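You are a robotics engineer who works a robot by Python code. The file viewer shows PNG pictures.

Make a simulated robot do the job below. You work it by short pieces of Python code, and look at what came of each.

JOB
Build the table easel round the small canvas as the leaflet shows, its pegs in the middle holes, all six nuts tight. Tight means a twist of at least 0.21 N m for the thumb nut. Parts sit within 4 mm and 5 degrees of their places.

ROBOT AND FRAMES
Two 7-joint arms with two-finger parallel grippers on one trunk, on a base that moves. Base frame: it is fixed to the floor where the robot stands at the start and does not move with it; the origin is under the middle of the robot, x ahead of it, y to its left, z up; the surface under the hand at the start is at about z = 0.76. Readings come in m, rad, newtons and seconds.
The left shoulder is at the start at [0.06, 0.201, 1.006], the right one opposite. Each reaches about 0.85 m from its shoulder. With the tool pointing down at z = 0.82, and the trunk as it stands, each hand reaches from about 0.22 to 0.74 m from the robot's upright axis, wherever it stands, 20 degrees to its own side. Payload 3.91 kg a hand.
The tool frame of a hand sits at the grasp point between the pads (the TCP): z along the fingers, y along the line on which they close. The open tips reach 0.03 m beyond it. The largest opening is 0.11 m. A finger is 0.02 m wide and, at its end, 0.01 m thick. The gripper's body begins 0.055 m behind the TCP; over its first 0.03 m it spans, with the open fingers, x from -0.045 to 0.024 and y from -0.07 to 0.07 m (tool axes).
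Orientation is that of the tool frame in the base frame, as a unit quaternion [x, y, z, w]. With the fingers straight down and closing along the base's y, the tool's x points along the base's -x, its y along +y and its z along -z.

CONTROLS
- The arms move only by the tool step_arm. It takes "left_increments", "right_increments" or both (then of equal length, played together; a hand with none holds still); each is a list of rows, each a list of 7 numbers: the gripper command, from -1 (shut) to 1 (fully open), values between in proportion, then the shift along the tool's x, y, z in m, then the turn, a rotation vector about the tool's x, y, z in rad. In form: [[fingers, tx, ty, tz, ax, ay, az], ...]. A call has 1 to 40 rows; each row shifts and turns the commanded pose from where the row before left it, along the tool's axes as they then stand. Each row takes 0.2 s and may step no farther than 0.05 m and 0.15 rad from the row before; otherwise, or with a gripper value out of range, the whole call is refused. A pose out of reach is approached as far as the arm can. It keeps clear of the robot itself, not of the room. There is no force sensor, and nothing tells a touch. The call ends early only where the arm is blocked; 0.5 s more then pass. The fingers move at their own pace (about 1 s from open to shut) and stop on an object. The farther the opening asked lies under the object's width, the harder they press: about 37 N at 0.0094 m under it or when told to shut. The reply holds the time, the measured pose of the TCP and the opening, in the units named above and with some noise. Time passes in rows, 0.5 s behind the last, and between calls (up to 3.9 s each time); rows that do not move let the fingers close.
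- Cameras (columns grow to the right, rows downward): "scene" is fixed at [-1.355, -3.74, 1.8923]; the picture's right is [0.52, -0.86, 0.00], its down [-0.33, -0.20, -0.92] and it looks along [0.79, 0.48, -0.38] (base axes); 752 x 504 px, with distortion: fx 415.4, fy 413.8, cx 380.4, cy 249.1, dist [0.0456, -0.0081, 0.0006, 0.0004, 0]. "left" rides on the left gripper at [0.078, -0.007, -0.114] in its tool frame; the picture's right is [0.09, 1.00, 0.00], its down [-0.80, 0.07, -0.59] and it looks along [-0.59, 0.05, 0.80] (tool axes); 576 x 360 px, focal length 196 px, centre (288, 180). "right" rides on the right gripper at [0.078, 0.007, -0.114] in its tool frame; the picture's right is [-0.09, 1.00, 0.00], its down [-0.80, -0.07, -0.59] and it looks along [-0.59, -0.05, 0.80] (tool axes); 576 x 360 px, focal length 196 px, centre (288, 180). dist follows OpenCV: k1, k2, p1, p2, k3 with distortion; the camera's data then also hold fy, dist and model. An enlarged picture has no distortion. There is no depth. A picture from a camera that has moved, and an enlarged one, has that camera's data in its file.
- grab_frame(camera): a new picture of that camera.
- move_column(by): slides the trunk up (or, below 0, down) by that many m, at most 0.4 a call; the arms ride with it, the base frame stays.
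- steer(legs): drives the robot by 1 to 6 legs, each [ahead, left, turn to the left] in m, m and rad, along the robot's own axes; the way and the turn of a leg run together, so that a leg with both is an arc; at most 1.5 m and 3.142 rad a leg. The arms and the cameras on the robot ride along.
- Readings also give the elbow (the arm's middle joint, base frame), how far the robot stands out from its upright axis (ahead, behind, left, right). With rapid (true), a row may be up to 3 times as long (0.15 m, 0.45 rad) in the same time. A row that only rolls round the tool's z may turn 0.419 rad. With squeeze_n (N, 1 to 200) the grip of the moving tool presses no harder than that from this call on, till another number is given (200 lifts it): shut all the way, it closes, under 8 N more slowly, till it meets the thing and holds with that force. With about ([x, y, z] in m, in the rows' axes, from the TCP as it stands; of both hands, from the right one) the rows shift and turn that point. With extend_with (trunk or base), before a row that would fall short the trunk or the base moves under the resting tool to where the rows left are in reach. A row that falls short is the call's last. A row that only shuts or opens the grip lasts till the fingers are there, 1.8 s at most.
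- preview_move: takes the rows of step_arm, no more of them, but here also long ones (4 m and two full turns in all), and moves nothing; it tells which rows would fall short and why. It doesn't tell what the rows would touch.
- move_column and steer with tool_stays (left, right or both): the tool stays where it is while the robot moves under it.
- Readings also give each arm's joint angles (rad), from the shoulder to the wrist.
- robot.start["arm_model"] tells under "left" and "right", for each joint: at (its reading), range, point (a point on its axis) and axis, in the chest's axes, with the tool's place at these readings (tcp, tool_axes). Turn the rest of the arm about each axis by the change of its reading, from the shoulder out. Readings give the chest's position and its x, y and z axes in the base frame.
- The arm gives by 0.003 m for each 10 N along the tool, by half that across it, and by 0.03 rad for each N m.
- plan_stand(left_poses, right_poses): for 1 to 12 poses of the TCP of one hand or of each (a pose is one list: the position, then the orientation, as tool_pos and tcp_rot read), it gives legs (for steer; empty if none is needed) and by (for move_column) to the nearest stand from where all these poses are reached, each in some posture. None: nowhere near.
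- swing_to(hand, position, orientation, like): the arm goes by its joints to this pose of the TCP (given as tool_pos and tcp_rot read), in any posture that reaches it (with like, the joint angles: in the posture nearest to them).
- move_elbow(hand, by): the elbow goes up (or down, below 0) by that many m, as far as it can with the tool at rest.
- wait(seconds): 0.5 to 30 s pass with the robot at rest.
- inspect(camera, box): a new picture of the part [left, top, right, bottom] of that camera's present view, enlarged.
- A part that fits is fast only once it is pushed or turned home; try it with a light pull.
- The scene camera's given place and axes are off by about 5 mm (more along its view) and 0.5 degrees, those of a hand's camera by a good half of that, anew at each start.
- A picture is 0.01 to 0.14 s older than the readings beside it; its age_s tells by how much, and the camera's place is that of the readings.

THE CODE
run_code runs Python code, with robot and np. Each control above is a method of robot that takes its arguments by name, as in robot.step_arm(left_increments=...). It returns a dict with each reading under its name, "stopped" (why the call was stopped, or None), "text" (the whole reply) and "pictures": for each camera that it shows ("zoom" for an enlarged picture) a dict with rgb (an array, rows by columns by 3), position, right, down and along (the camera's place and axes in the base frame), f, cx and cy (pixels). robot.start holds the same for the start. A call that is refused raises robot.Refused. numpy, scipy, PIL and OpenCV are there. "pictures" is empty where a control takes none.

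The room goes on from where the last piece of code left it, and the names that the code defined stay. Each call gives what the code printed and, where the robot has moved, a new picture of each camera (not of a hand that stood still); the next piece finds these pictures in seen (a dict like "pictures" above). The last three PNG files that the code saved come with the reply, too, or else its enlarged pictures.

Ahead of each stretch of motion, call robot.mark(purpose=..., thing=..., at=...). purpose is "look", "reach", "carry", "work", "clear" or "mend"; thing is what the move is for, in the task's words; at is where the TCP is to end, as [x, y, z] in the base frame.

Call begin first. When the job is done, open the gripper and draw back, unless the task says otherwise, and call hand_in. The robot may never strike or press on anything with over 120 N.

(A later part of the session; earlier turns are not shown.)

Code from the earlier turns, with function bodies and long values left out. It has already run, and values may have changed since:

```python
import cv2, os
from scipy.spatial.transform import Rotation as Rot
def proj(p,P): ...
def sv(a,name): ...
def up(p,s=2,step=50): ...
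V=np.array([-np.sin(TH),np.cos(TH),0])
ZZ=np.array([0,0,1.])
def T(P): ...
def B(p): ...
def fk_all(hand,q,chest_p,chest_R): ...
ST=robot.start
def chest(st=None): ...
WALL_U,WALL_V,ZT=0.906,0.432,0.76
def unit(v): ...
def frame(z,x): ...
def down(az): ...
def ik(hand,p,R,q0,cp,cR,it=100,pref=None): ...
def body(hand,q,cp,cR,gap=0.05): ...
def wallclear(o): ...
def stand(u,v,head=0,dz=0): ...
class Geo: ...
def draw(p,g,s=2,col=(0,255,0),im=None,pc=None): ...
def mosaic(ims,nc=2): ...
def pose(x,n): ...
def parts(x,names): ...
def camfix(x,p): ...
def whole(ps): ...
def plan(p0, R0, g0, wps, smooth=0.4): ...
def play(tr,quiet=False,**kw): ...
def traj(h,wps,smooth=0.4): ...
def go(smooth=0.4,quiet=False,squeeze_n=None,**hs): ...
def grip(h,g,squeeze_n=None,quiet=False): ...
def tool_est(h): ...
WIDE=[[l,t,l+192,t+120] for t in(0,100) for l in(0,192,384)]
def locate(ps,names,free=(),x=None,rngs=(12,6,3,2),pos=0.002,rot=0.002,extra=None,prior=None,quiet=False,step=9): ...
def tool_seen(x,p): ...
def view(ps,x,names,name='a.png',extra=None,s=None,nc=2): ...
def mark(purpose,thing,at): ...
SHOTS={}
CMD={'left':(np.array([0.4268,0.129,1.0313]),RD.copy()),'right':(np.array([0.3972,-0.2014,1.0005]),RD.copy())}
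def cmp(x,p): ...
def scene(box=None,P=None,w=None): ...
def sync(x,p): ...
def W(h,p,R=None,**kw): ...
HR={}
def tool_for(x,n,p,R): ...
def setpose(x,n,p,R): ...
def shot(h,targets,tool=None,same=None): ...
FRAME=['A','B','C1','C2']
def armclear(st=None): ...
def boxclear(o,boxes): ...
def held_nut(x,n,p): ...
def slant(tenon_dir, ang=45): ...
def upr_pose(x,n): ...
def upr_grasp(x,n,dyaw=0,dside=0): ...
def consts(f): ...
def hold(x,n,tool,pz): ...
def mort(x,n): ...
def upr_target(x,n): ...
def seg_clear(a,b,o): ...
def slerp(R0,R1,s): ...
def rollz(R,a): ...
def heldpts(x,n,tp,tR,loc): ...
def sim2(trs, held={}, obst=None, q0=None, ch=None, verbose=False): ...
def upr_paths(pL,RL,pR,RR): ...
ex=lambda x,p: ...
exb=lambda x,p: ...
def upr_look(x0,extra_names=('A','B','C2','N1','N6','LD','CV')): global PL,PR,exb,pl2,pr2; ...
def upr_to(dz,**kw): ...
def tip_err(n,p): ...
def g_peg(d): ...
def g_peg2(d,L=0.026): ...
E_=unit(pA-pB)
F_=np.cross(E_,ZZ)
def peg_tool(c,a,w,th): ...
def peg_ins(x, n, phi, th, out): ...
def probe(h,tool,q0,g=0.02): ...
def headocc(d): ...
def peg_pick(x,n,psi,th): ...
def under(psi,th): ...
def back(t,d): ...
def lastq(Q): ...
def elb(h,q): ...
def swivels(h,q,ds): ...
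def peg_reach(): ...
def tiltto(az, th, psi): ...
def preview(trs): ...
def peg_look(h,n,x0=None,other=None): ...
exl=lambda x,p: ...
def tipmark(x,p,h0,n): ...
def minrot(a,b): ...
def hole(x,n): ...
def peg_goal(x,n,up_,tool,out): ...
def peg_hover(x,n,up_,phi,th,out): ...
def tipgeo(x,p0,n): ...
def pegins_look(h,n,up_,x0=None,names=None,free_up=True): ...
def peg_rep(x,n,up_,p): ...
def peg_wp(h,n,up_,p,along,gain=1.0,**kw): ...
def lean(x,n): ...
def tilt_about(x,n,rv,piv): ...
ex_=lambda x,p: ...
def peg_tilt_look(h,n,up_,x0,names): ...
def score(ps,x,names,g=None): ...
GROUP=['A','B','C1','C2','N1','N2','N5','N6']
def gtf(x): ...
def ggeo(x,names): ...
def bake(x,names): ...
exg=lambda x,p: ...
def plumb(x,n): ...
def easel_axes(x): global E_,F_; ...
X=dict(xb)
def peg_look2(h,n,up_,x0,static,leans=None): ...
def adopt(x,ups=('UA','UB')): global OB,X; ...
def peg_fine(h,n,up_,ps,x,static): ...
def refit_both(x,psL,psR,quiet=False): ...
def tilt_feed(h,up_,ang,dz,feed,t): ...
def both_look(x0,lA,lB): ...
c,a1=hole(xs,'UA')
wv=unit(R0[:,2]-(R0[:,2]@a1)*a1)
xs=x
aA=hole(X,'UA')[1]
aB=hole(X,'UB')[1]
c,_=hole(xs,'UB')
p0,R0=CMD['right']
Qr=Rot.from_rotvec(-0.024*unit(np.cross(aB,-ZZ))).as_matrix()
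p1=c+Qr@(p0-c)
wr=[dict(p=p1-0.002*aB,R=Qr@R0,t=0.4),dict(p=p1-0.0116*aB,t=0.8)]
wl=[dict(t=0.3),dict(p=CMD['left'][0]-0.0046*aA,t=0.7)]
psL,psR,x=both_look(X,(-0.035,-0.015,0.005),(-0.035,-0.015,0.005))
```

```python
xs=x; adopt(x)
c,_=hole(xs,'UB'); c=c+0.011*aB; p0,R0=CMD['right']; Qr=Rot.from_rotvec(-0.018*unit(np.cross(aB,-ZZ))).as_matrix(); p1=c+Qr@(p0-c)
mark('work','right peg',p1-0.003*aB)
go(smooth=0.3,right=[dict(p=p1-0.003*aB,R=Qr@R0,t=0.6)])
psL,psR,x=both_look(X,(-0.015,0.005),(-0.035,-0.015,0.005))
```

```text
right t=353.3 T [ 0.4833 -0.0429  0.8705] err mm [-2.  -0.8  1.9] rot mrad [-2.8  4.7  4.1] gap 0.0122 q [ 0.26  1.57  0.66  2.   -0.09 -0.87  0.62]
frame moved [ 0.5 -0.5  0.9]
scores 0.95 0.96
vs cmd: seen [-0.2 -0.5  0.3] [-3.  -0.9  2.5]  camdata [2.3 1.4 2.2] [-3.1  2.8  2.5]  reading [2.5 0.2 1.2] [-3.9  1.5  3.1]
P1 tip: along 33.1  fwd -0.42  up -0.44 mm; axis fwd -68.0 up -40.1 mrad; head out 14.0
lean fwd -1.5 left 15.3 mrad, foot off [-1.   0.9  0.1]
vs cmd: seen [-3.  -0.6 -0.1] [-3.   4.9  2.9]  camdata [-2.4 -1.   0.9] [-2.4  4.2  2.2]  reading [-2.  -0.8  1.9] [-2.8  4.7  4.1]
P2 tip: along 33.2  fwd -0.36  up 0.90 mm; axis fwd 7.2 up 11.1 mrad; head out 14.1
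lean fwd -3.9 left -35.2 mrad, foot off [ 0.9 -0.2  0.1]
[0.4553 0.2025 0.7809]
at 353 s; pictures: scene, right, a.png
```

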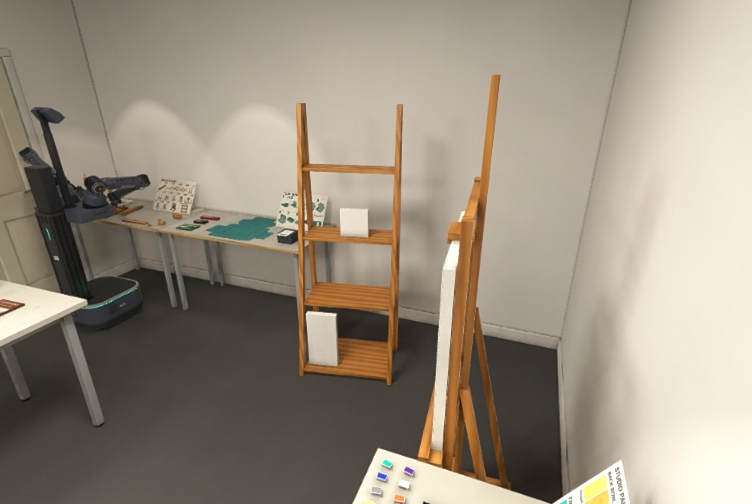

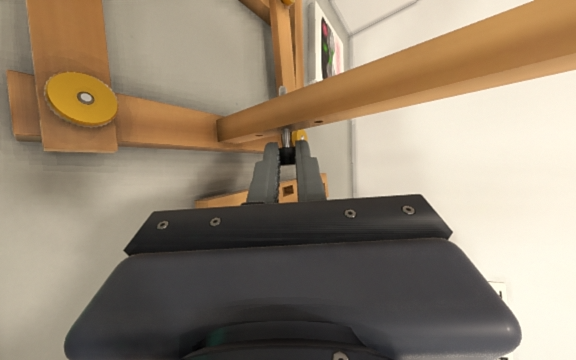

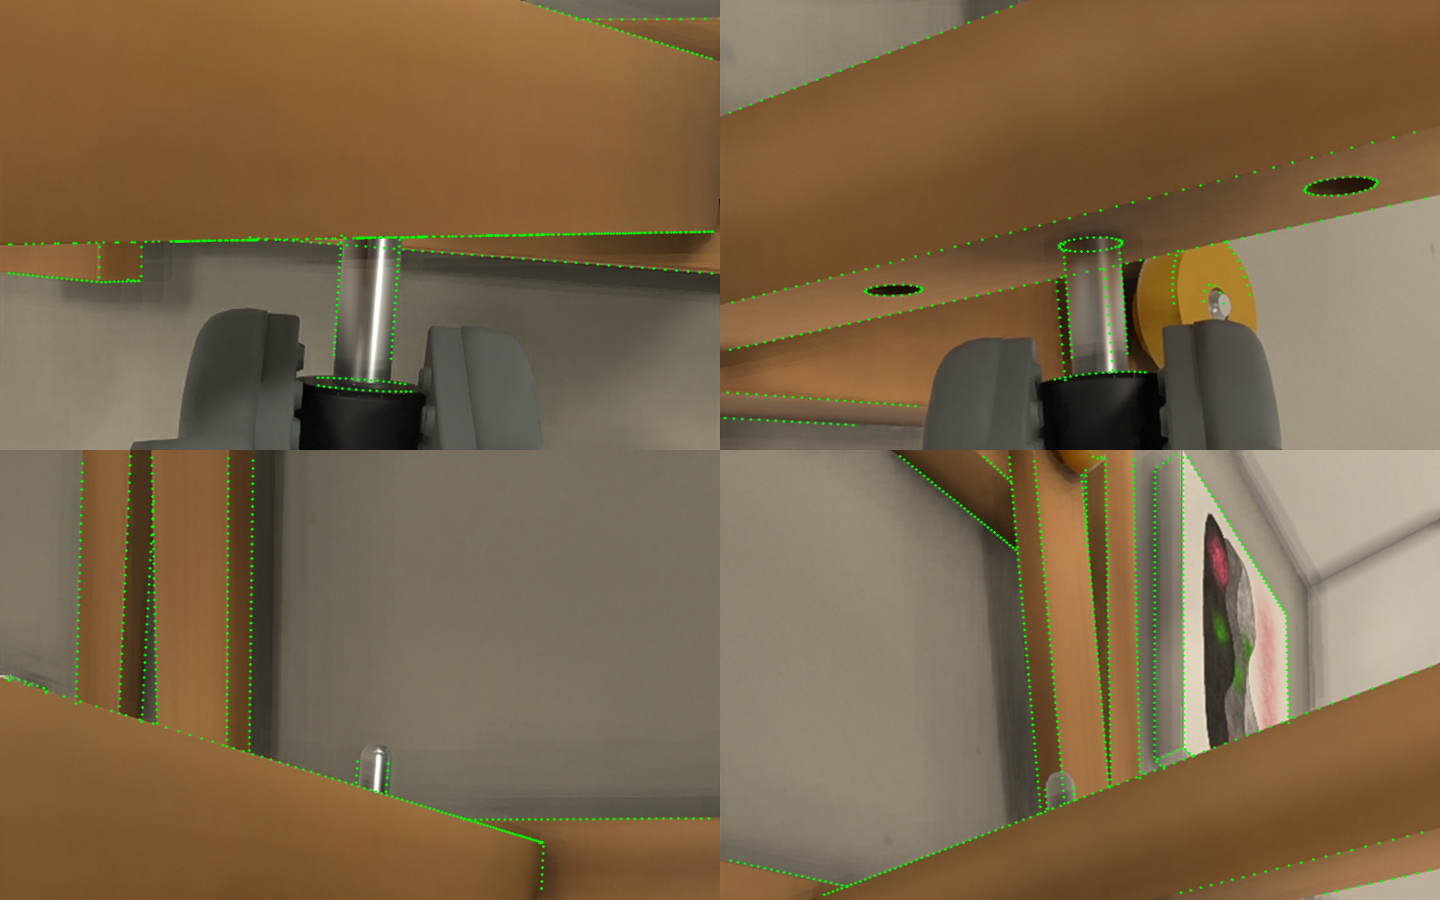

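```python
xs=x; adopt(x)
mark('clear','pegs',CMD['left'][0])
play({h:[(*CMD[h],0.028)] for h in('left','right')})
def peg_place(x,n,up_,out):
    c,a=hole(x,up_); z=-a; xx=np.cross(ZZ,z); setpose(x,n,c-a*out,np.stack([unit(xx),np.cross(z,unit(xx)),z],1))
def g_pegs(x):
    g=Geo()
    for n,up_ in(('P1','UA'),('P2','UB')):
        c,a=hole(x,up_); z=unit(-a+ZZ*x.get(n+'d',0)); xx=unit(np.cross(ZZ,z))
        g=g+g_peg2(x,x['gL']-0.002).at(c+z*x[n+'o']-0.0003*ZZ,np.stack([xx,np.cross(z,xx),z],1))
    return g
X.update(P1o=0.014,P2o=0.014,P1d=-0.02,P2d=-0.02)
psL=shot('left',WIDE[:3]); psL+=shot('left',[[240,105,336,165]],same=psL[0])
psR=shot('right',WIDE[:3]); psR+=shot('right',[[240,105,336,165]],same=psR[0])
x=dict(X); pri={'Gu':.001,'Gv':.002,'Ga':.003,'P1o':.003,'P2o':.003}
for n in('UA','UB'): pri.update({n+'u':.0005,n+'v':.0005,n+'a':.005,n+'r':.01,n+'p':.01})
exg=lambda x,p:ggeo(x,GROUP+['UA','UB'])+g_pegs(x).at(*gtf(x))
x=locate(psL+psR,['M','CV','LD'],list(pri),x=x,prior=pri,extra=exg,rngs=(20,12,8,6,4,3,2))
view([psL[3],psR[3],psL[1],psR[1]],x,['M','CV','LD'],'a.png',extra=exg)
xb=bake(x,GROUP+['UA','UB']); print(lean(xb,'UA'),lean(xb,'UB'))
```

```text
left t=354.1 T [0.4407 0.2417 0.8781] err mm [2.6 0.2 1.2] rot mrad [ 0.8 -0.6  1.8] gap 0.0281 q [ 1.38  0.7   0.57  2.03  0.62  0.16 -0.08]
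right t=354.1 T [ 0.4835 -0.0429  0.87  ] err mm [-1.8 -0.7  1.4] rot mrad [ 1.3 -1.6  0.7] gap 0.0284 q [ 0.26  1.58  0.66  2.   -0.11 -0.88  0.62]
fit n=1477 med|r|=0.29 in1px=0.88 s204rx=0.0016(0.0007) s204ry=-0.0008(0.0007) s204rz=-0.0005(0.0006) s204tx=0.0014(0.0002) s204ty=0.0013(0.0004) s204tz=-0.0001(0.0001) s206rx=-0.0022(0.0003) s206ry=0.0002(0.0005) s206rz=0.0011(0.0006) s206tx=-0.0009(0.0002) s206ty=-0.0010(0.0004) s206tz=-0.0005(0.0001) Gu=-0.0001(0.0001) Gv=0.0003(0.0004) Ga=-0.0008(0.0006) P1o=0.0151(0.0001) P2o=0.0172(0.0001) UAu=0.4549(0.0001) UAv=0.2024(0.0000) UAa=0.1677(0.0017) UAr=-0.0059(0.0012) UAp=-1.5601(0.0014) UBu=0.4894(0.0001) UBv=0.0071(0.0001) UBa=0.1669(0.0011) UBr=-0.0011(0.0010) UBp=-1.5672(0.0014)
lean fwd 10.7 left 3.7 mrad, foot off [-0.5  0.   0. ] lean fwd 3.6 left 0.7 mrad, foot off [ 0.5 -0.   0. ]
at 355 s; pictures: scene, right, left, a.png
```

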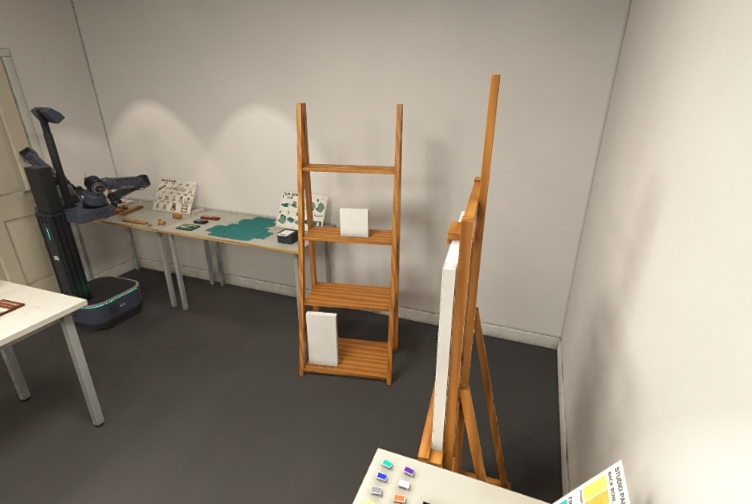

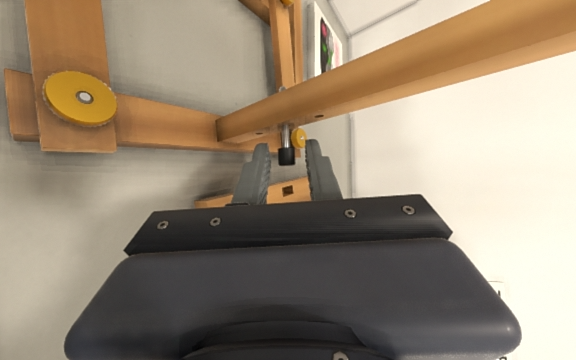

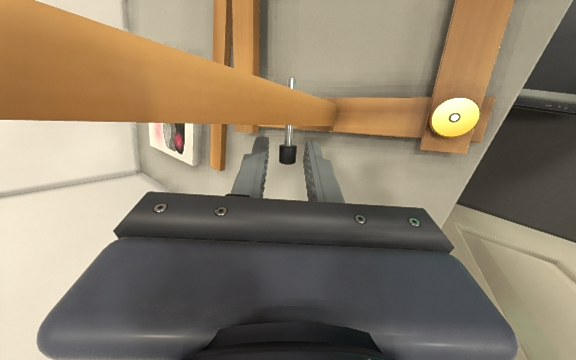

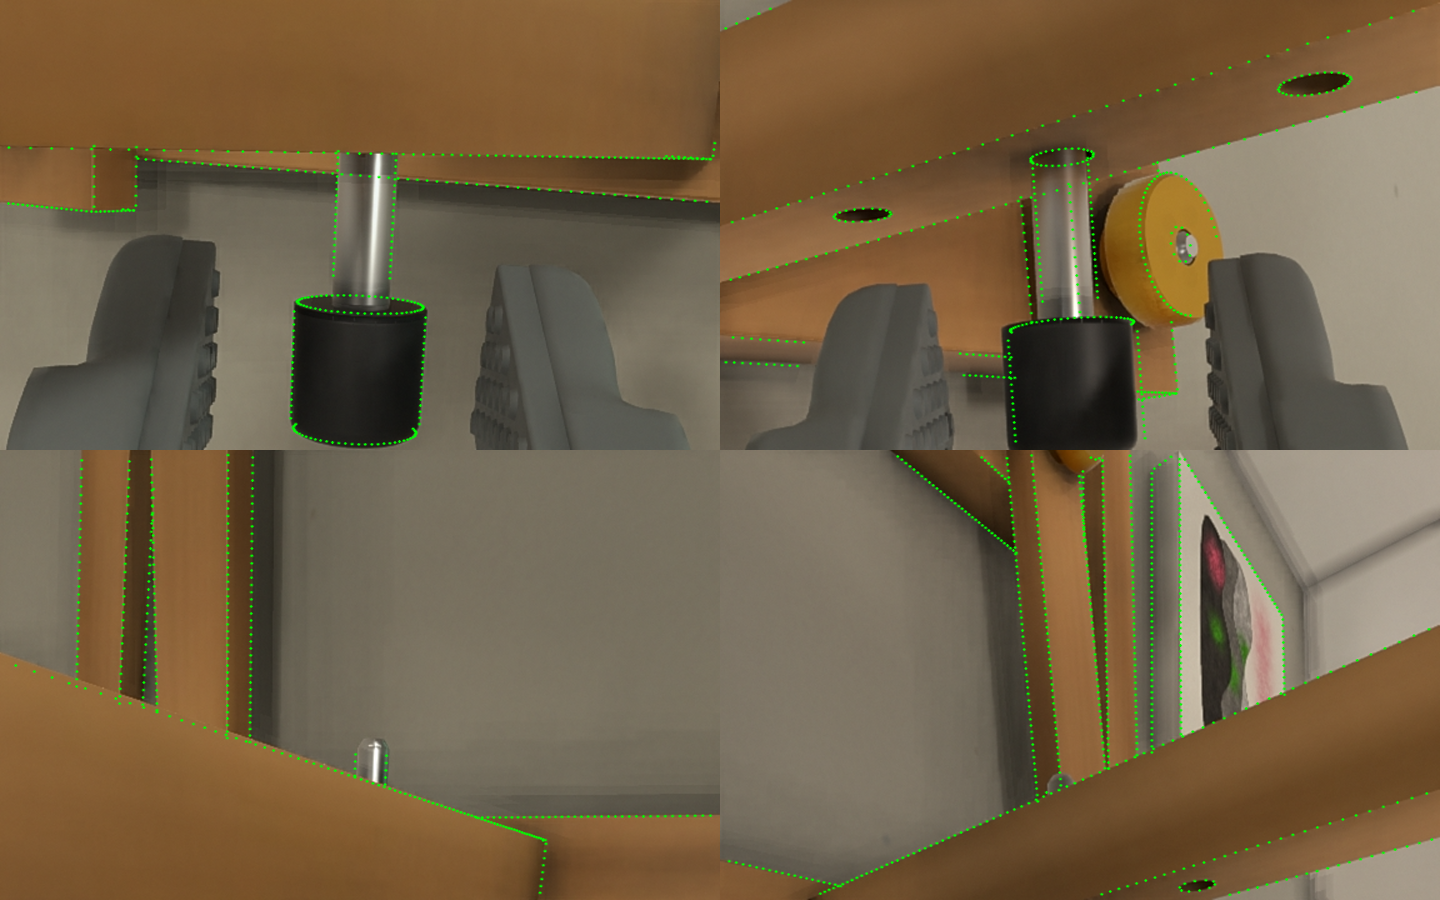

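```python
adopt(xb); sync(xb,psL[0]); sync(xb,psR[0])
def drawpts(p,P,s,im=None,col=(255,0,0)):
    im=up(p,s) if im is None else im
    q,z=proj(p,np.array(P))
    for w,zz in zip(q*s,z):
        if zz>0.02 and abs(w).max()<5000: cv2.circle(im,(int(w[0]),int(w[1])),3,col,-1)
    return im
def outline(tp,tR):
    L=[[0,0,0],[0.078,0,-0.114]]+[[xx,0,-0.114] for xx in(0.09,0.1,0.11)]+[[xx,0,zz] for xx in(-0.045,-0.03,0.027) for zz in(-0.06,-0.085,-0.11)]+[[0,0,-0.205]]
    return tp+np.array(L)@tR.T
tl=tool_seen(X,SHOTS['s138'][0]); ps=SHOTS['s139']
im=whole(ps[:6]); pc=camfix(X,im)
a_=drawpts(dict(pc,rgb=im['rgb']),outline(*tl),1)
sv(cv2.resize(a_[:560,900:],None,fx=1.6,fy=1.6),'a.png')
tr_=tool_est('right'); ps=scene(P=tr_[0]-0.1*tr_[1][:,2],w=64)
sv(drawpts(ps,outline(*tr_),2),'b.png')
```

```text
at 355 s; pictures: a.png, b.png
```

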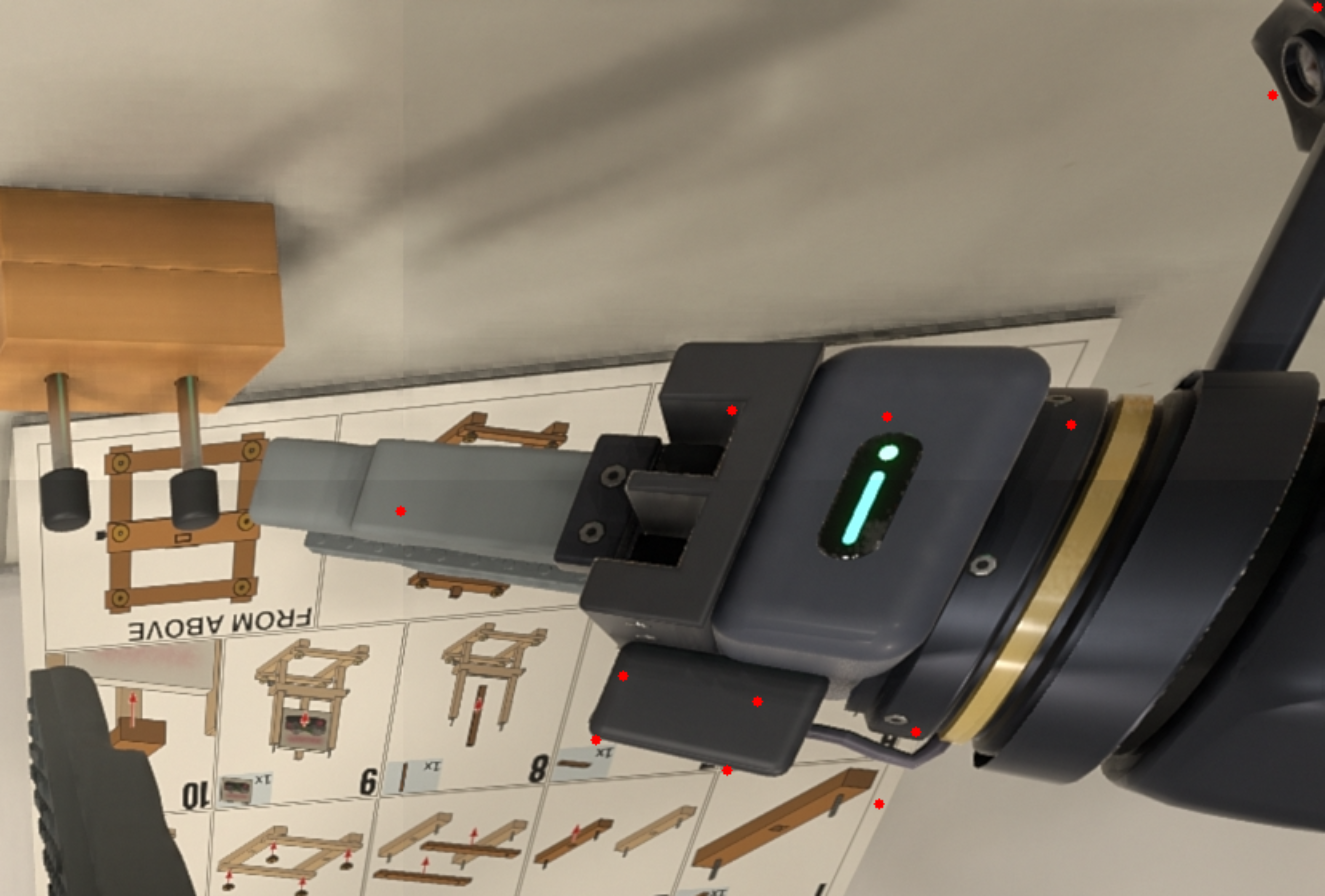

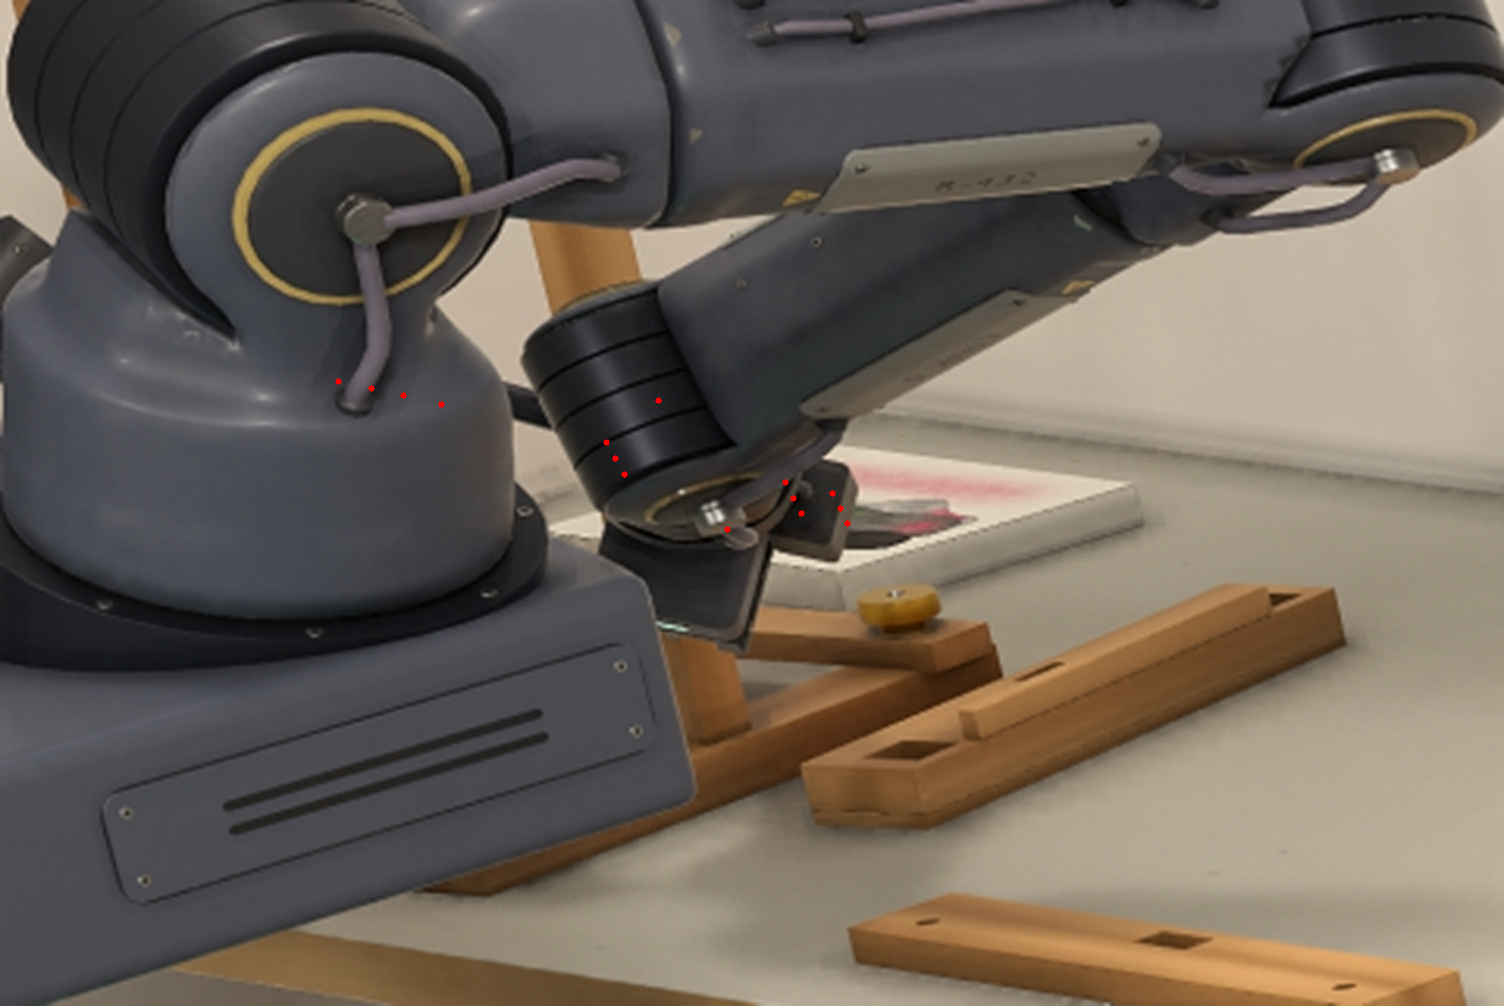

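```python
aB=hole(X,'UB')[1]
mark('mend','right peg',CMD['right'][0]+0.003*aB)
grip('right',0.0)
go(smooth=0.2,right=[dict(p=CMD['right'][0]+0.0032*aB,t=0.4)])
grip('right',0.028)
def pegs_look(hs=('left','right'),x0=None):
    ps=[]
    for h in hs:
        q=shot(h,WIDE[:3]); q+=shot(h,[[240,105,336,165]],same=q[0]); ps.append(q)
    x=dict(x0 or X); pri={'Gu':.001,'Gv':.002,'Ga':.003}
    for h in hs:
        n,pg={'left':('UA','P1'),'right':('UB','P2')}[h]; pri.update({n+'u':.0005,n+'v':.0005,n+'a':.005,n+'r':.005,n+'p':.005,pg+'o':.003})
    exg=lambda x,p:ggeo(x,GROUP+['UA','UB'])+g_pegs(x).at(*gtf(x))
    x=locate(sum(ps,[]),['M','CV','LD'],list(pri),x=x,prior=pri,extra=exg,rngs=(20,12,8,6,4,3,2))
    view([q[i] for q in ps for i in(3,1)],x,['M','CV','LD'],'a.png',extra=exg)
    xb=bake(x,GROUP+['UA','UB']); print(lean(xb,'UA'),lean(xb,'UB')); return ps,xb
y=dict(X); y['P2o']=0.0145
ps,xb=pegs_look(['right'],y)
```

```text
right t=355.5 T [ 0.483  -0.042   0.8686] err mm [-2.4  0.1 -0. ] rot mrad [-1.3 -1.3  2.9] gap 0.0125 q [ 0.26  1.58  0.66  2.   -0.1  -0.88  0.62]
right t=356.4 T [ 0.4823 -0.0387  0.8711] err mm [-2.6  0.3  2.5] rot mrad [-1.3 -1.3  2.9] gap 0.0124 q [ 0.26  1.58  0.67  1.99 -0.1  -0.88  0.62]
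right t=357.2 T [ 0.4831 -0.0394  0.8689] err mm [-1.7 -0.4  0.3] rot mrad [-2.4  0.7  1.3] gap 0.0283 q [ 0.25  1.58  0.67  1.99 -0.1  -0.88  0.62]
fit n=896 med|r|=0.25 in1px=0.89 s208rx=-0.0009(0.0004) s208ry=-0.0003(0.0005) s208rz=-0.0000(0.0007) s208tx=0.0002(0.0003) s208ty=0.0006(0.0004) s208tz=0.0000(0.0001) Gu=0.0002(0.0002) Gv=0.0002(0.0004) Ga=-0.0002(0.0008) UBu=0.4893(0.0001) UBv=0.0076(0.0001) UBa=0.1660(0.0011) UBr=-0.0010(0.0009) UBp=-1.5683(0.0012) P2o=0.0143(0.0001)
lean fwd 0.0 left -0.0 mrad, foot off [0. 0. 0.] lean fwd 2.5 left 0.6 mrad, foot off [0.6 0.1 0. ]
at 357 s; pictures: scene, right, a.png
```

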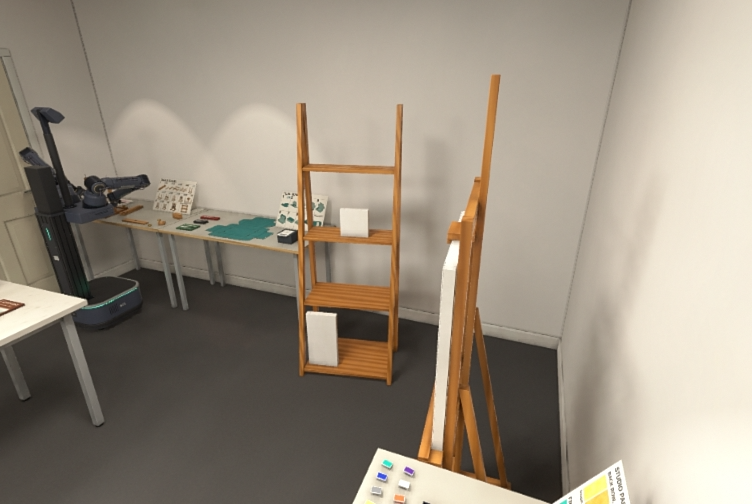

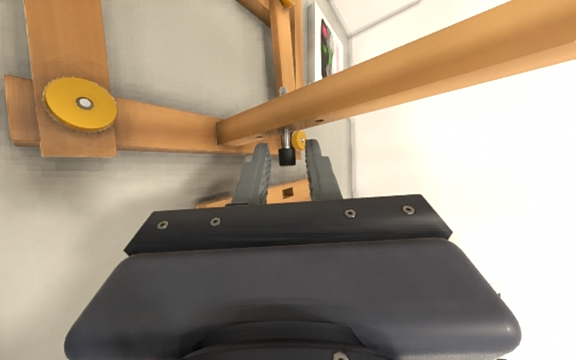

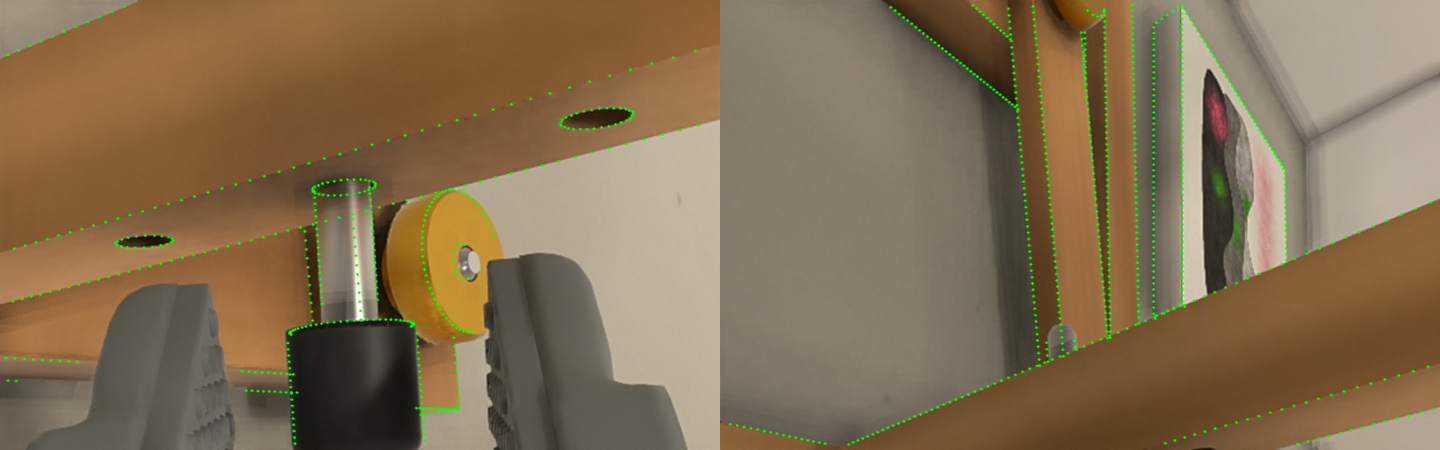

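```python
adopt(xb); sync(xb,ps[0][0])
_body0=body
def body(hand,q,cp,cR,gap=0.05):
    o=_body0(hand,q,cp,cR,gap); tp,tR=fk_all(hand,q,cp,cR)[:2]
    o['box']=(tp+np.array([[xx,yy,zz] for xx in(-0.045,) for yy in(-0.022,0,0.022) for zz in(-0.057,-0.075,-0.092)])@tR.T,0.0)
    return o
def upboxes(x):
    o=[]
    for n in('UA','UB'):
        p,R=pose(x,n); o+=[(p+R[:,0]*0.146,R,np.array([0.146,0.011,0.011])),(p+R[:,0]*0.303,R,np.array([0.013,0.003,0.003]))]
    return o
def pegboxes(x):
    o=[]
    for n in('UA','UB'):
        c,a=hole(x,n); o.append((c-a*0.015,np.stack([a,np.cross(ZZ,a),ZZ],1),np.array([0.015,0.007,0.007])))
    return o
def obst(names): return upboxes(X)+pegboxes(X)+parts(X,FRAME+names).box
def ez(x,f=0,e=0,z=0):
    c=(pose(x,'UA')[0]+pose(x,'UB')[0])/2; return c+f*F_+e*E_+(z-c[2])*ZZ
REZ=lambda:np.stack([-E_,F_,ZZ],1)
ZL=0.7809+X['uH']+0.0029-0.0003; ZTOP=0.7809+X['uL']+0.026
def ledge_grasp(x,off=0.030):
    p,R=pose(x,'LD'); return p+R@np.array([off,(x['lF']+x['lB'])/2,0.039]),frame(-ZZ,-R[:,0])
gLD=ledge_grasp(X); hold(X,'LD',gLD,pose(X,'LD'))
fLD=tool_for(X,'LD',ez(X,z=ZL),REZ()); hLD=tool_for(X,'LD',ez(X,z=ZTOP+0.008),REZ())
def mast_grasp(x,sg,xg=0.06,ang=45):
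    p,R=pose(x,'M'); d=R[:,0]*np.sign(R[:,0]@V)*sg; c=p+d*(x['mL']/2-xg)+ZZ*x['mH']/2; tR=slant(d,ang)
    return c-(0.0285+0.0045)*tR[:,2],tR
def mast_goal(x,dz,fromback=True):
    hR=HR['M']
    for sx in(1,-1):
        for sy in(1,-1):
            R=np.stack([sx*ZZ,sy*E_,np.cross(sx*ZZ,sy*E_)],1); tz=(R@hR.T)[:,2]
            if tz[2]<0 and (tz@F_<0)==fromback: return ez(x,f=x['mO'],z=ZL+0.005+x['mL']/2+dz)-R[:,2]*x['mH']/2,R
def probe2(h,tool,q0,ch,ob,g=0.03):
    q,e=ik(h,*tool,np.array(q0,float),*ch); b=body(h,q,*ch,g)
    return q,'e %.4f q %s wall %.3f %s obst %.3f %s z %.3f elbow %s'%(e,q.round(2),*wallclear(b),*boxclear(b,ob),min(P[:,2].min()-r-ZT for k,(P,r) in b.items() if k!='fing'),T(b['elbow'][0][0]).round(2))
OBu=obst([])
gM=mast_grasp(X,1); hold(X,'M',gM,pose(X,'M'))
for st in((0.063,-0.168),(0.10,-0.10),(0.10,-0.05),(0.10,0.0)):
    c_=stand(*st,0,0.13); print(st,T(c_[0]))
    print(' LD pick',probe2('right',gLD,[0,0.8,0,1.5,0,1,0],c_,OBu,0.06)[1])
    q,s=probe2('right',hLD,[-0.7,0.6,0,1.2,0,1.5,1],c_,OBu,0.047); print(' LD hover',s)
    print(' LD final',probe2('right',fLD,q,c_,OBu,0.06)[1])
    print(' M pick',probe2('left',gM,[0,0.8,0,1.5,0,0.5,-1.5],c_,OBu)[1])
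    print(' M place',probe2('left',tool_for(X,'M',*mast_goal(X,0.0)),[0,0.6,0,1.5,0,1.5,-2.7],c_,OBu)[1])
```

```text
(0.063, -0.168) [ 0.063  -0.168   1.1357]
 LD pick e 0.0000 q [-0.52  1.63 -0.15  0.71 -0.18  0.99  0.4 ] wall 0.227 wrist/back obst 0.010 fing/15 z 0.096 elbow [ 0.43 -0.23  1.17]
 LD hover e 0.0000 q [-1.02  1.18 -0.27  0.69  0.03  1.56  2.28] wall 0.251 cam/left obst 0.060 fing/3 z 0.318 elbow [ 0.3  -0.18  1.35]
 LD final e 0.0000 q [-0.96  1.44 -0.25  0.97  0.04  1.01  2.27] wall 0.251 cam/left obst 0.008 cam/0 z 0.197 elbow [ 0.33 -0.14  1.27]
 M pick e 0.0001 q [-0.14  1.53 -0.82  1.08 -0.48  0.74 -1.09] wall 0.165 fing/left obst -0.024 fore/3 z 0.038 elbow [ 0.45 -0.03  1.15]
 M place e 0.0000 q [ 0.19  1.03 -0.04  1.16 -0.25  1.7  -2.98] wall 0.209 fore/back obst 0.059 fing/0 z 0.192 elbow [0.41 0.12 1.29]
(0.1, -0.1) [ 0.1    -0.1     1.1357]
 LD pick e 0.0000 q [-0.49  1.42 -0.18  1.16 -0.2   0.73  0.38] wall 0.228 wrist/back obst 0.010 fing/15 z 0.096 elbow [ 0.46 -0.19  1.23]
 LD hover e 0.0000 q [-1.07  0.9  -0.28  1.18 -0.01  1.36  2.27] wall 0.251 cam/left obst 0.060 fing/3 z 0.318 elbow [ 0.3  -0.17  1.41]
 LD final e 0.0000 q [-0.98  1.25 -0.25  1.39  0.02  0.78  2.25] wall 0.251 cam/left obst 0.008 cam/0 z 0.197 elbow [ 0.36 -0.1   1.33]
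 M pick e 0.0002 q [-0.33  1.54 -0.82  1.29 -0.44  0.7  -0.97] wall 0.165 fing/left obst -0.005 fore/3 z 0.038 elbow [ 0.47 -0.02  1.17]
 M place e 0.0000 q [ 0.06  0.96 -0.05  1.39 -0.17  1.55 -2.87] wall 0.173 elbow/left obst 0.059 fing/0 z 0.192 elbow [0.44 0.16 1.32]
(0.1, -0.05) [ 0.1    -0.05    1.1357]
 LD pick e 0.0000 q [-0.41  1.35 -0.19  1.27 -0.23  0.66  0.32] wall 0.229 wrist/back obst 0.010 fing/15 z 0.096 elbow [ 0.47 -0.17  1.25]
 LD hover e 0.0001 q [-1.04  0.77 -0.29  1.35 -0.04  1.29  2.22] wall 0.250 cam/left obst 0.060 fing/3 z 0.318 elbow [ 0.3  -0.16  1.43]
 LD final e 0.0000 q [-0.92  1.16 -0.26  1.56 -0.01  0.68  2.2 ] wall 0.251 cam/left obst 0.008 wrist/3 z 0.197 elbow [ 0.36 -0.08  1.35]
 M pick e 0.0002 q [-0.42  1.57 -0.79  1.27 -0.41  0.77 -0.93] wall 0.165 fing/left obst -0.000 fore/3 z 0.038 elbow [0.46 0.   1.17]
 M place e 0.0000 q [-0.01  1.   -0.02  1.4  -0.12  1.53 -2.78] wall 0.145 elbow/left obst 0.059 fing/0 z 0.192 elbow [0.44 0.19 1.32]
(0.1, 0.0) [ 0.1    -0.      1.1357]
 LD pick e 0.0000 q [-0.33  1.29 -0.2   1.36 -0.25  0.61  0.24] wall 0.231 wrist/back obst 0.010 fing/15 z 0.096 elbow [ 0.47 -0.16  1.26]
 LD hover e 0.0000 q [-1.    0.66 -0.3   1.5  -0.08  1.25  2.17] wall 0.251 cam/left obst 0.060 fing/3 z 0.318 elbow [ 0.29 -0.15  1.45]
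 LD final e 0.0000 q [-0.86  1.08 -0.27  1.71 -0.05  0.6   2.15] wall 0.251 cam/left obst 0.007 wrist/3 z 0.197 elbow [ 0.37 -0.06  1.36]
 M pick e 0.0000 q [-0.49  1.6  -0.75  1.23 -0.38  0.86 -0.89] wall 0.165 fing/left obst 0.012 fore/3 z 0.038 elbow [0.45 0.03 1.17]
 M place e 0.0000 q [-0.08  1.04  0.02  1.38 -0.08  1.51 -2.7 ] wall 0.120 elbow/left obst 0.059 fing/0 z 0.192 elbow [0.45 0.21 1.31]
at 357 s; pictures: none, as the robot has not moved
```

```python
ST2=(0.10,-0.05); ch=chest(); c2=stand(*ST2,0,0.13); SH=c2[0]-ch[0]; SH[2]=0; print(T(SH))
pL,RL=CMD['left']; pR,RR=CMD['right']
watch=(B([0.475,0.325,1.165]),down(180))
wl=[dict(p=pL-0.04*RL[:,2],v=0.1),dict(p=B([0.39,0.27,1.0]),R=slerp(RL,watch[1],0.4)),dict(p=B([0.40,0.24,1.16]),R=slerp(RL,watch[1],0.85)),dict(p=watch[0]-SH,R=watch[1])]
pre=(gLD[0]+0.05*ZZ,gLD[1])
wr=[dict(p=pR-0.045*RR[:,2],v=0.1),dict(p=B([0.51,-0.15,0.91]),R=slerp(RR,pre[1],0.5),g=0.045),W('right',pre[0]-SH,pre[1],g=0.066)]
trs={'left':traj('left',wl,0.5),'right':traj('right',wr,0.5)}
OB1=obst(['LD','M','CV','TB'])
Q=sim2(trs,obst=OB1); preview(trs)
for h in trs: print(' '.join('%.3f'%boxclear(body(h,qq[h],*ch,0.03),OB1)[0] for qq in Q))
print(' '.join('%.3f'%wallclear(body('left',qq['left'],*ch,0.03))[0] for qq in Q))
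q1=Q[-1]; tr1=trs
for s in np.linspace(0,1,5):
    cc=(ch[0]+SH*s,ch[1]); print([ '%.3f %s'%boxclear(body(h,q1[h],*cc,0.05),OB1) for h in q1],wallclear(body('left',q1['left'],*cc,0.03)))
LPTS=np.array([[xx,yy,zz] for xx in np.linspace(-0.1215,0.1215,9) for yy in(-0.0178,0.0288) for zz in(0,0.03)])
def ledge_carry(p0,R0,hv):
    return [dict(p=p0+0.03*ZZ,v=0.1),dict(p=B([0.63,-0.11,0.98]),R=slerp(R0,hv[1],0.15)),dict(p=B([0.58,-0.09,1.15]),R=slerp(R0,hv[1],0.55)),
            W('right',hv[0]+0.025*ZZ+0.03*F_-0.04*E_,slerp(R0,hv[1],0.92)),W('right',hv[0]+0.012*ZZ,hv[1],v=0.1),W('right',*hv,v=0.06)]
tr={'right':plan(*gLD,0.047,ledge_carry(*gLD,hLD),0.6),'left':[(*watch,0.028)]}
q1g=dict(q1); q1g['right']=ik('right',*gLD,q1['right'],*c2)[0]
Q=sim2(tr,{'right':('LD',LPTS,0.0)},obst=upboxes(X),q0=q1g,ch=c2)
print(' '.join('%.3f'%boxclear({'h':(heldpts(X,'LD',p,R,LPTS),0.)},upboxes(X))[0] for p,R,g in tr['right']))
tr={'right':plan(*hLD,0.047,[dict(p=fLD[0],v=0.1)],0.4),'left':[(*watch,0.028)]}
Q=sim2(tr,obst=upboxes(X),q0=Q[-1],ch=c2)
for k in('cam','box','wrist','fore','flange'): print(k,'%.3f'%min(boxclear({k:body('right',qq['right'],*c2,0.047)[k]},upboxes(X))[0] for qq in Q),end='; ')
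```

```text
[0.0387 0.117  0.    ]
rows 18 ik 0.0001 max dq 0.17 | left wall 0.048 elbow/left@0; left leaflet 0.482 fing@0; left z 0.133 hous@0; left obst 0.005 fing/4@0; right wall 0.267 wrist/back@16; right leaflet 0.104 fing@16; right z 0.083 hous@0; right obst 0.003 fing/5@0; arms 0.211 cam-cam@0
  q end {'left': array([ 0.84,  0.07,  0.63,  1.7 , -0.4 ,  1.33, -0.13]), 'right': array([-0.48,  1.25, -0.26,  1.31, -0.11,  0.72,  0.24])}
every row is in reach
0.006 0.007 0.018 0.023 0.025 0.026 0.031 0.036 0.039 0.040 0.034 0.030 0.031 0.039 0.042 0.041 0.039 0.039
0.004 0.007 0.019 0.028 0.036 0.045 0.056 0.067 0.078 0.085 0.086 0.077 0.068 0.062 0.061 0.062 0.063 0.063
0.048 0.053 0.064 0.079 0.076 0.069 0.062 0.058 0.057 0.062 0.069 0.079 0.090 0.102 0.120 0.141 0.156 0.161
['0.042 fing/1', '0.053 fing/17'] (np.float64(0.16128221213540003), 'wrist/left')
['0.038 fing/1', '0.033 fing/17'] (np.float64(0.13202258653107826), 'wrist/left')
['0.046 fing/1', '0.025 fing/17'] (np.float64(0.10276296092675638), 'wrist/left')
['0.066 fing/1', '0.028 fing/17'] (np.float64(0.0735033353224345), 'wrist/left')
['0.092 fing/1', '0.024 fing/17'] (np.float64(0.04424370971811268), 'wrist/left')
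rows 22 ik 0.0002 max dq 0.18 | right held-own 0.068 held-box@9; right held z 0.003 @0; right wall 0.190 held/back@5; right leaflet 0.087 held@6; right z 0.099 box@0; right obst 0.003 held/3@11; left wall 0.044 wrist/left@0; left leaflet 0.600 hous@0; left z 0.318 upper@0; left obst 0.102 fing/1@0; arms 0.069 fing-held@20
  q end {'right': array([-1.23,  0.85, -0.64,  1.35,  0.21,  1.31,  2.04]), 'left': array([ 0.84,  0.08,  0.63,  1.7 , -0.4 ,  1.32, -0.13])}
0.054 0.055 0.057 0.061 0.068 0.073 0.071 0.060 0.040 0.020 0.008 0.006 0.025 0.023 0.030 0.034 0.032 0.028 0.020 0.017 0.016 0.015
rows 15 ik 0.0001 max dq 0.05 | right wall 0.251 cam/left@1; right leaflet 0.331 fing@14; right z 0.197 box@14; right obst 0.003 wrist/3@14; left wall 0.044 wrist/left@0; left leaflet 0.600 hous@0; left z 0.318 upper@0; left obst 0.102 fing/1@0; arms 0.083 hous-cam@2
  q end {'right': array([-1.08,  1.22, -0.49,  1.56,  0.35,  0.71,  1.94]), 'left': array([ 0.84,  0.08,  0.63,  1.7 , -0.4 ,  1.32, -0.13])}
cam 0.008; box 0.013; wrist 0.003; fore 0.022; flange 0.016;
at 357 s; pictures: scene
```

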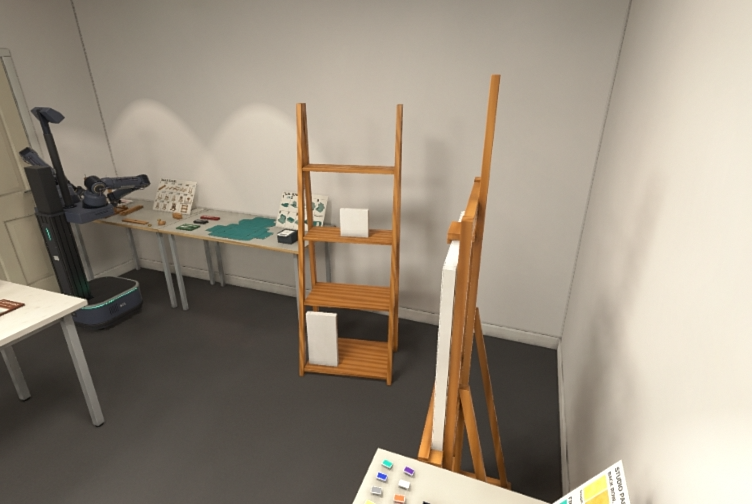

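```python
tp,tR,pts,axs=fk_all('right',np.array(ST['right_joint angles']),*chest())
wc=tp-0.205*tR[:,2]; ax6=axs[5]; print(np.linalg.norm(np.cross(pts[5]-wc,ax6)),(pts[5]-wc)@ax6)
ps=scene(P=wc,w=48)
e1=unit(np.cross(ax6,ZZ)); e2=np.cross(ax6,e1); th=np.linspace(0,2*np.pi,40)
im=up(ps,1.8)
for s,r,col in((0.045,0.033,(255,0,0)),(-0.045,0.033,(0,255,0)),(0.0,0.033,(0,200,255))):
    im=drawpts(ps,wc+s*ax6+r*(np.outer(np.cos(th),e1)+np.outer(np.sin(th),e2)),1.8,im,col)
im=drawpts(ps,[wc+s*ax6 for s in(-0.07,-0.06,-0.05,0.05,0.06,0.07)],1.8,im,(255,255,0))
sv(im,'a.png')
```

```text
1.1600177383643206e-05 -1.0992477957518851e-06
at 357 s; pictures: a.png
```

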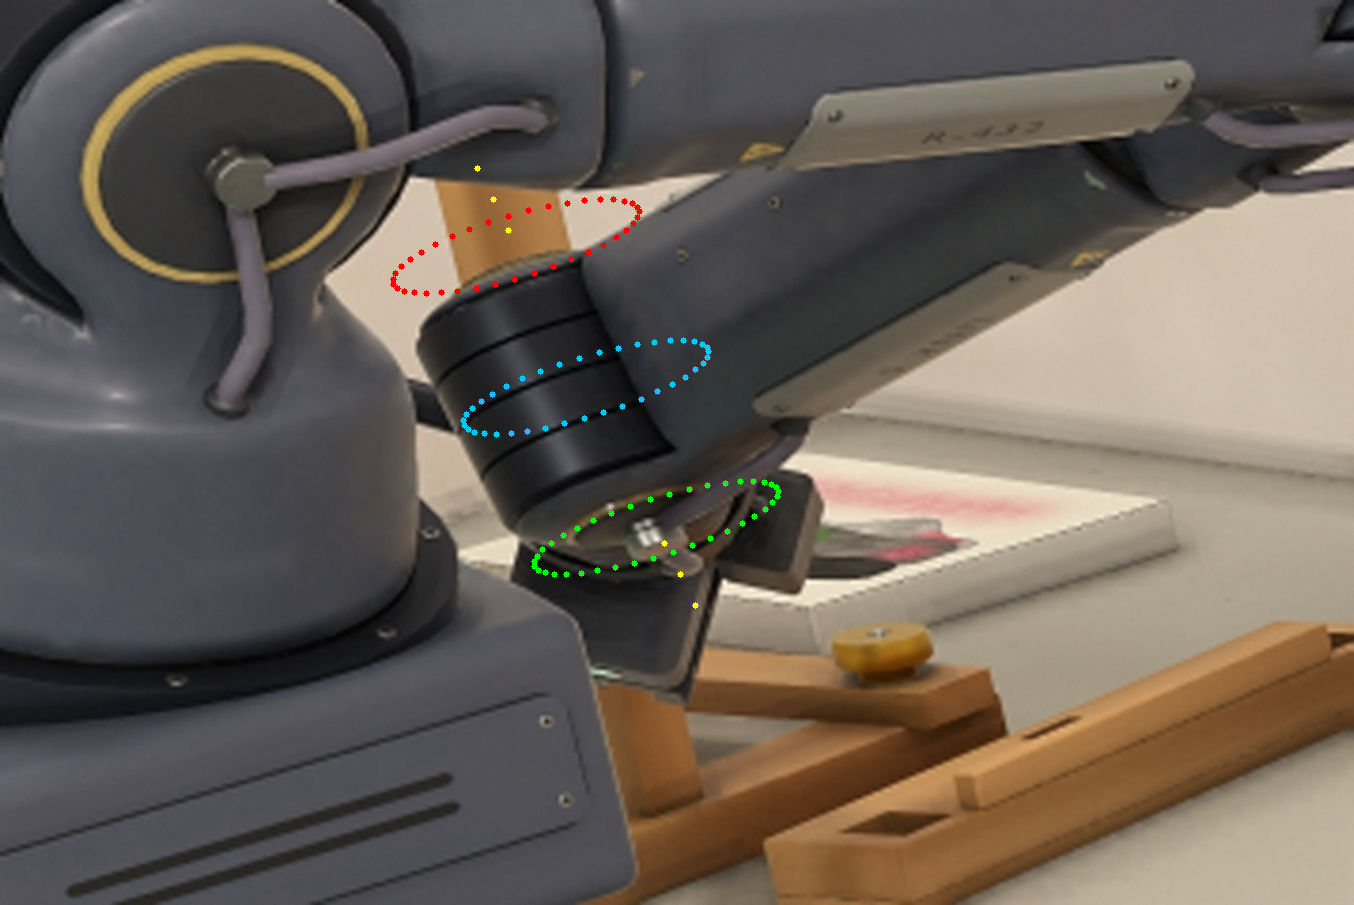

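```python
watch=(B([0.495,0.33,1.165]),down(180))
wl=[dict(p=pL-0.04*RL[:,2],v=0.1),dict(p=B([0.385,0.27,1.0]),R=slerp(RL,watch[1],0.4)),dict(p=B([0.40,0.245,1.17]),R=slerp(RL,watch[1],0.85)),dict(p=watch[0]-SH,R=watch[1])]
trs={'left':traj('left',wl,0.5),'right':traj('right',wr,0.5)}
Q=sim2(trs,obst=OB1); print(' '.join('%.3f'%boxclear(body('left',qq['left'],*ch,0.03),OB1)[0] for qq in Q))
mark('reach','ledge',gLD[0])
play(trs)
print(armclear(), [ '%.3f %s'%boxclear(body(h,np.array(ST[h+'_joint angles']),*chest(),0.05),OB1) for h in('left','right')])
print(wallclear(body('left',np.array(ST['left_joint angles']),chest()[0]+SH,chest()[1],0.03)))
```

```text
rows 18 ik 0.0002 max dq 0.17 | left wall 0.048 elbow/left@0; left leaflet 0.482 fing@0; left z 0.133 hous@0; left obst 0.005 fing/4@0; right wall 0.267 wrist/back@16; right leaflet 0.104 fing@16; right z 0.083 hous@0; right obst 0.003 fing/5@0; arms 0.211 cam-cam@0
  q end {'left': array([ 0.83,  0.15,  0.65,  1.62, -0.45,  1.35, -0.09]), 'right': array([-0.48,  1.25, -0.26,  1.31, -0.11,  0.72,  0.24])}
0.006 0.007 0.018 0.023 0.025 0.027 0.032 0.039 0.043 0.043 0.038 0.033 0.038 0.045 0.046 0.042 0.039 0.039
left t=361.4 T [0.4566 0.2129 1.1656] err mm [ 0.3 -0.1  0.6] rot mrad [4.4 3.6 8.2] gap 0.0281 q [ 0.83  0.14  0.66  1.62 -0.44  1.36 -0.09]
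right t=361.4 T [ 0.5868 -0.1694  0.8497] err mm [-1.2 -0.6  0.2] rot mrad [2.4 6.7 4.7] gap 0.0661 q [-0.47  1.24 -0.23  1.32 -0.15  0.73  0.26]
((np.float64(0.1557866941644351), 'wrist/left'), (0.27044888525729843, 'upper-upper')) ['0.042 fing/1', '0.053 fing/17']
(np.float64(0.038748191747147755), 'wrist/left')
at 361 s; pictures: scene, right, left
```

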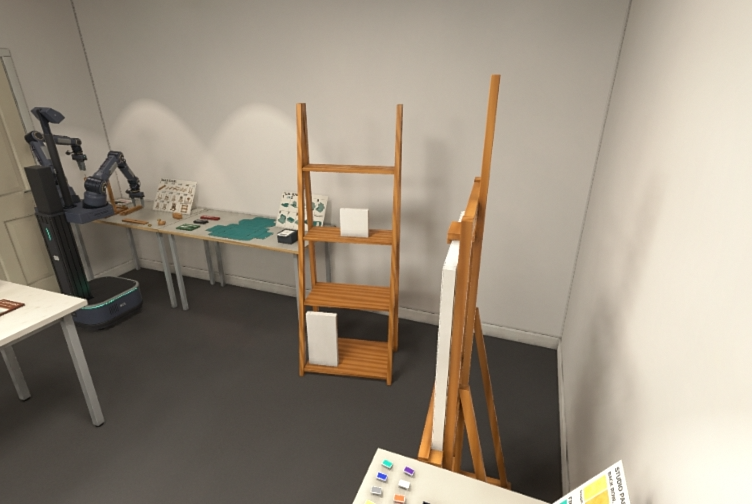

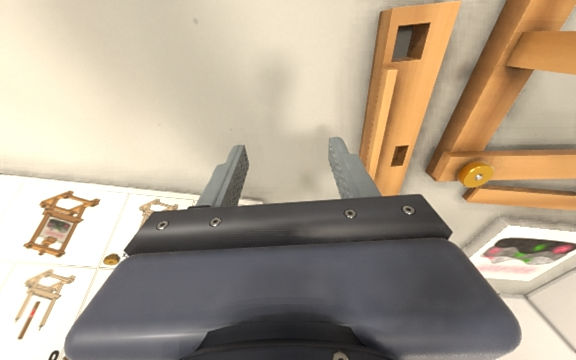

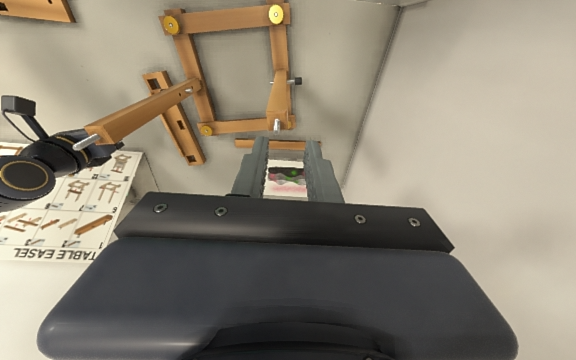

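```python
pT=shot('left',WIDE); pT2=shot('left',[[236,80,332,140],[56,105,152,165],[0,85,96,145]],same=pT[0])
pr_=shot('right',WIDE)
x=locate(pT,GROUP+['LD','M','CV'],[],rngs=(12,8,4,2)); x=locate(pr_,GROUP+['LD','M','CV'],[],x=x,rngs=(16,8,4,2))
cmp(x,pT[0]); cmp(x,pr_[0])
tr_=tool_seen(x,pr_[0])
ims=[draw(p,parts(x,['UA','UB'])+g_pegs(x),1.25,pc=camfix(x,p)) for p in (pT2[0],pT2[1],pT[1])]
L=np.array([[xx,0,zz] for xx in(0.078,0.09,0.1,0.11) for zz in(-0.114,-0.13)])
ims.append(drawpts(camfix(x,pT2[2]),tr_[0]+L@tr_[1].T,1.25))
sv(mosaic(ims),'a.png')
```

```text
fit n=779 med|r|=0.38 in1px=0.83 s210rx=-0.0015(0.0007) s210ry=-0.0011(0.0008) s210rz=-0.0017(0.0004) s210tx=-0.0004(0.0004) s210ty=0.0004(0.0004) s210tz=-0.0002(0.0002)
fit n=768 med|r|=0.39 in1px=0.88 s212rx=-0.0012(0.0006) s212ry=0.0010(0.0005) s212rz=-0.0000(0.0003) s212tx=0.0001(0.0001) s212ty=-0.0001(0.0001) s212tz=0.0017(0.0002)
vs cmd: seen [-0.3  0.1  0.2] [2.7 2.8 6.5]  camdata [0.9 0.1 2.7] [3.4 2.  8.7]  reading [ 0.3 -0.1  0.6] [4.4 3.6 8.2]
vs cmd: seen [-2.8  0.2  1.1] [1.4 7.9 4.6]  camdata [-2.  -0.2 -0.9] [3.8 6.1 3.4]  reading [-1.2 -0.6  0.2] [2.4 6.7 4.7]
at 361 s; pictures: a.png
```

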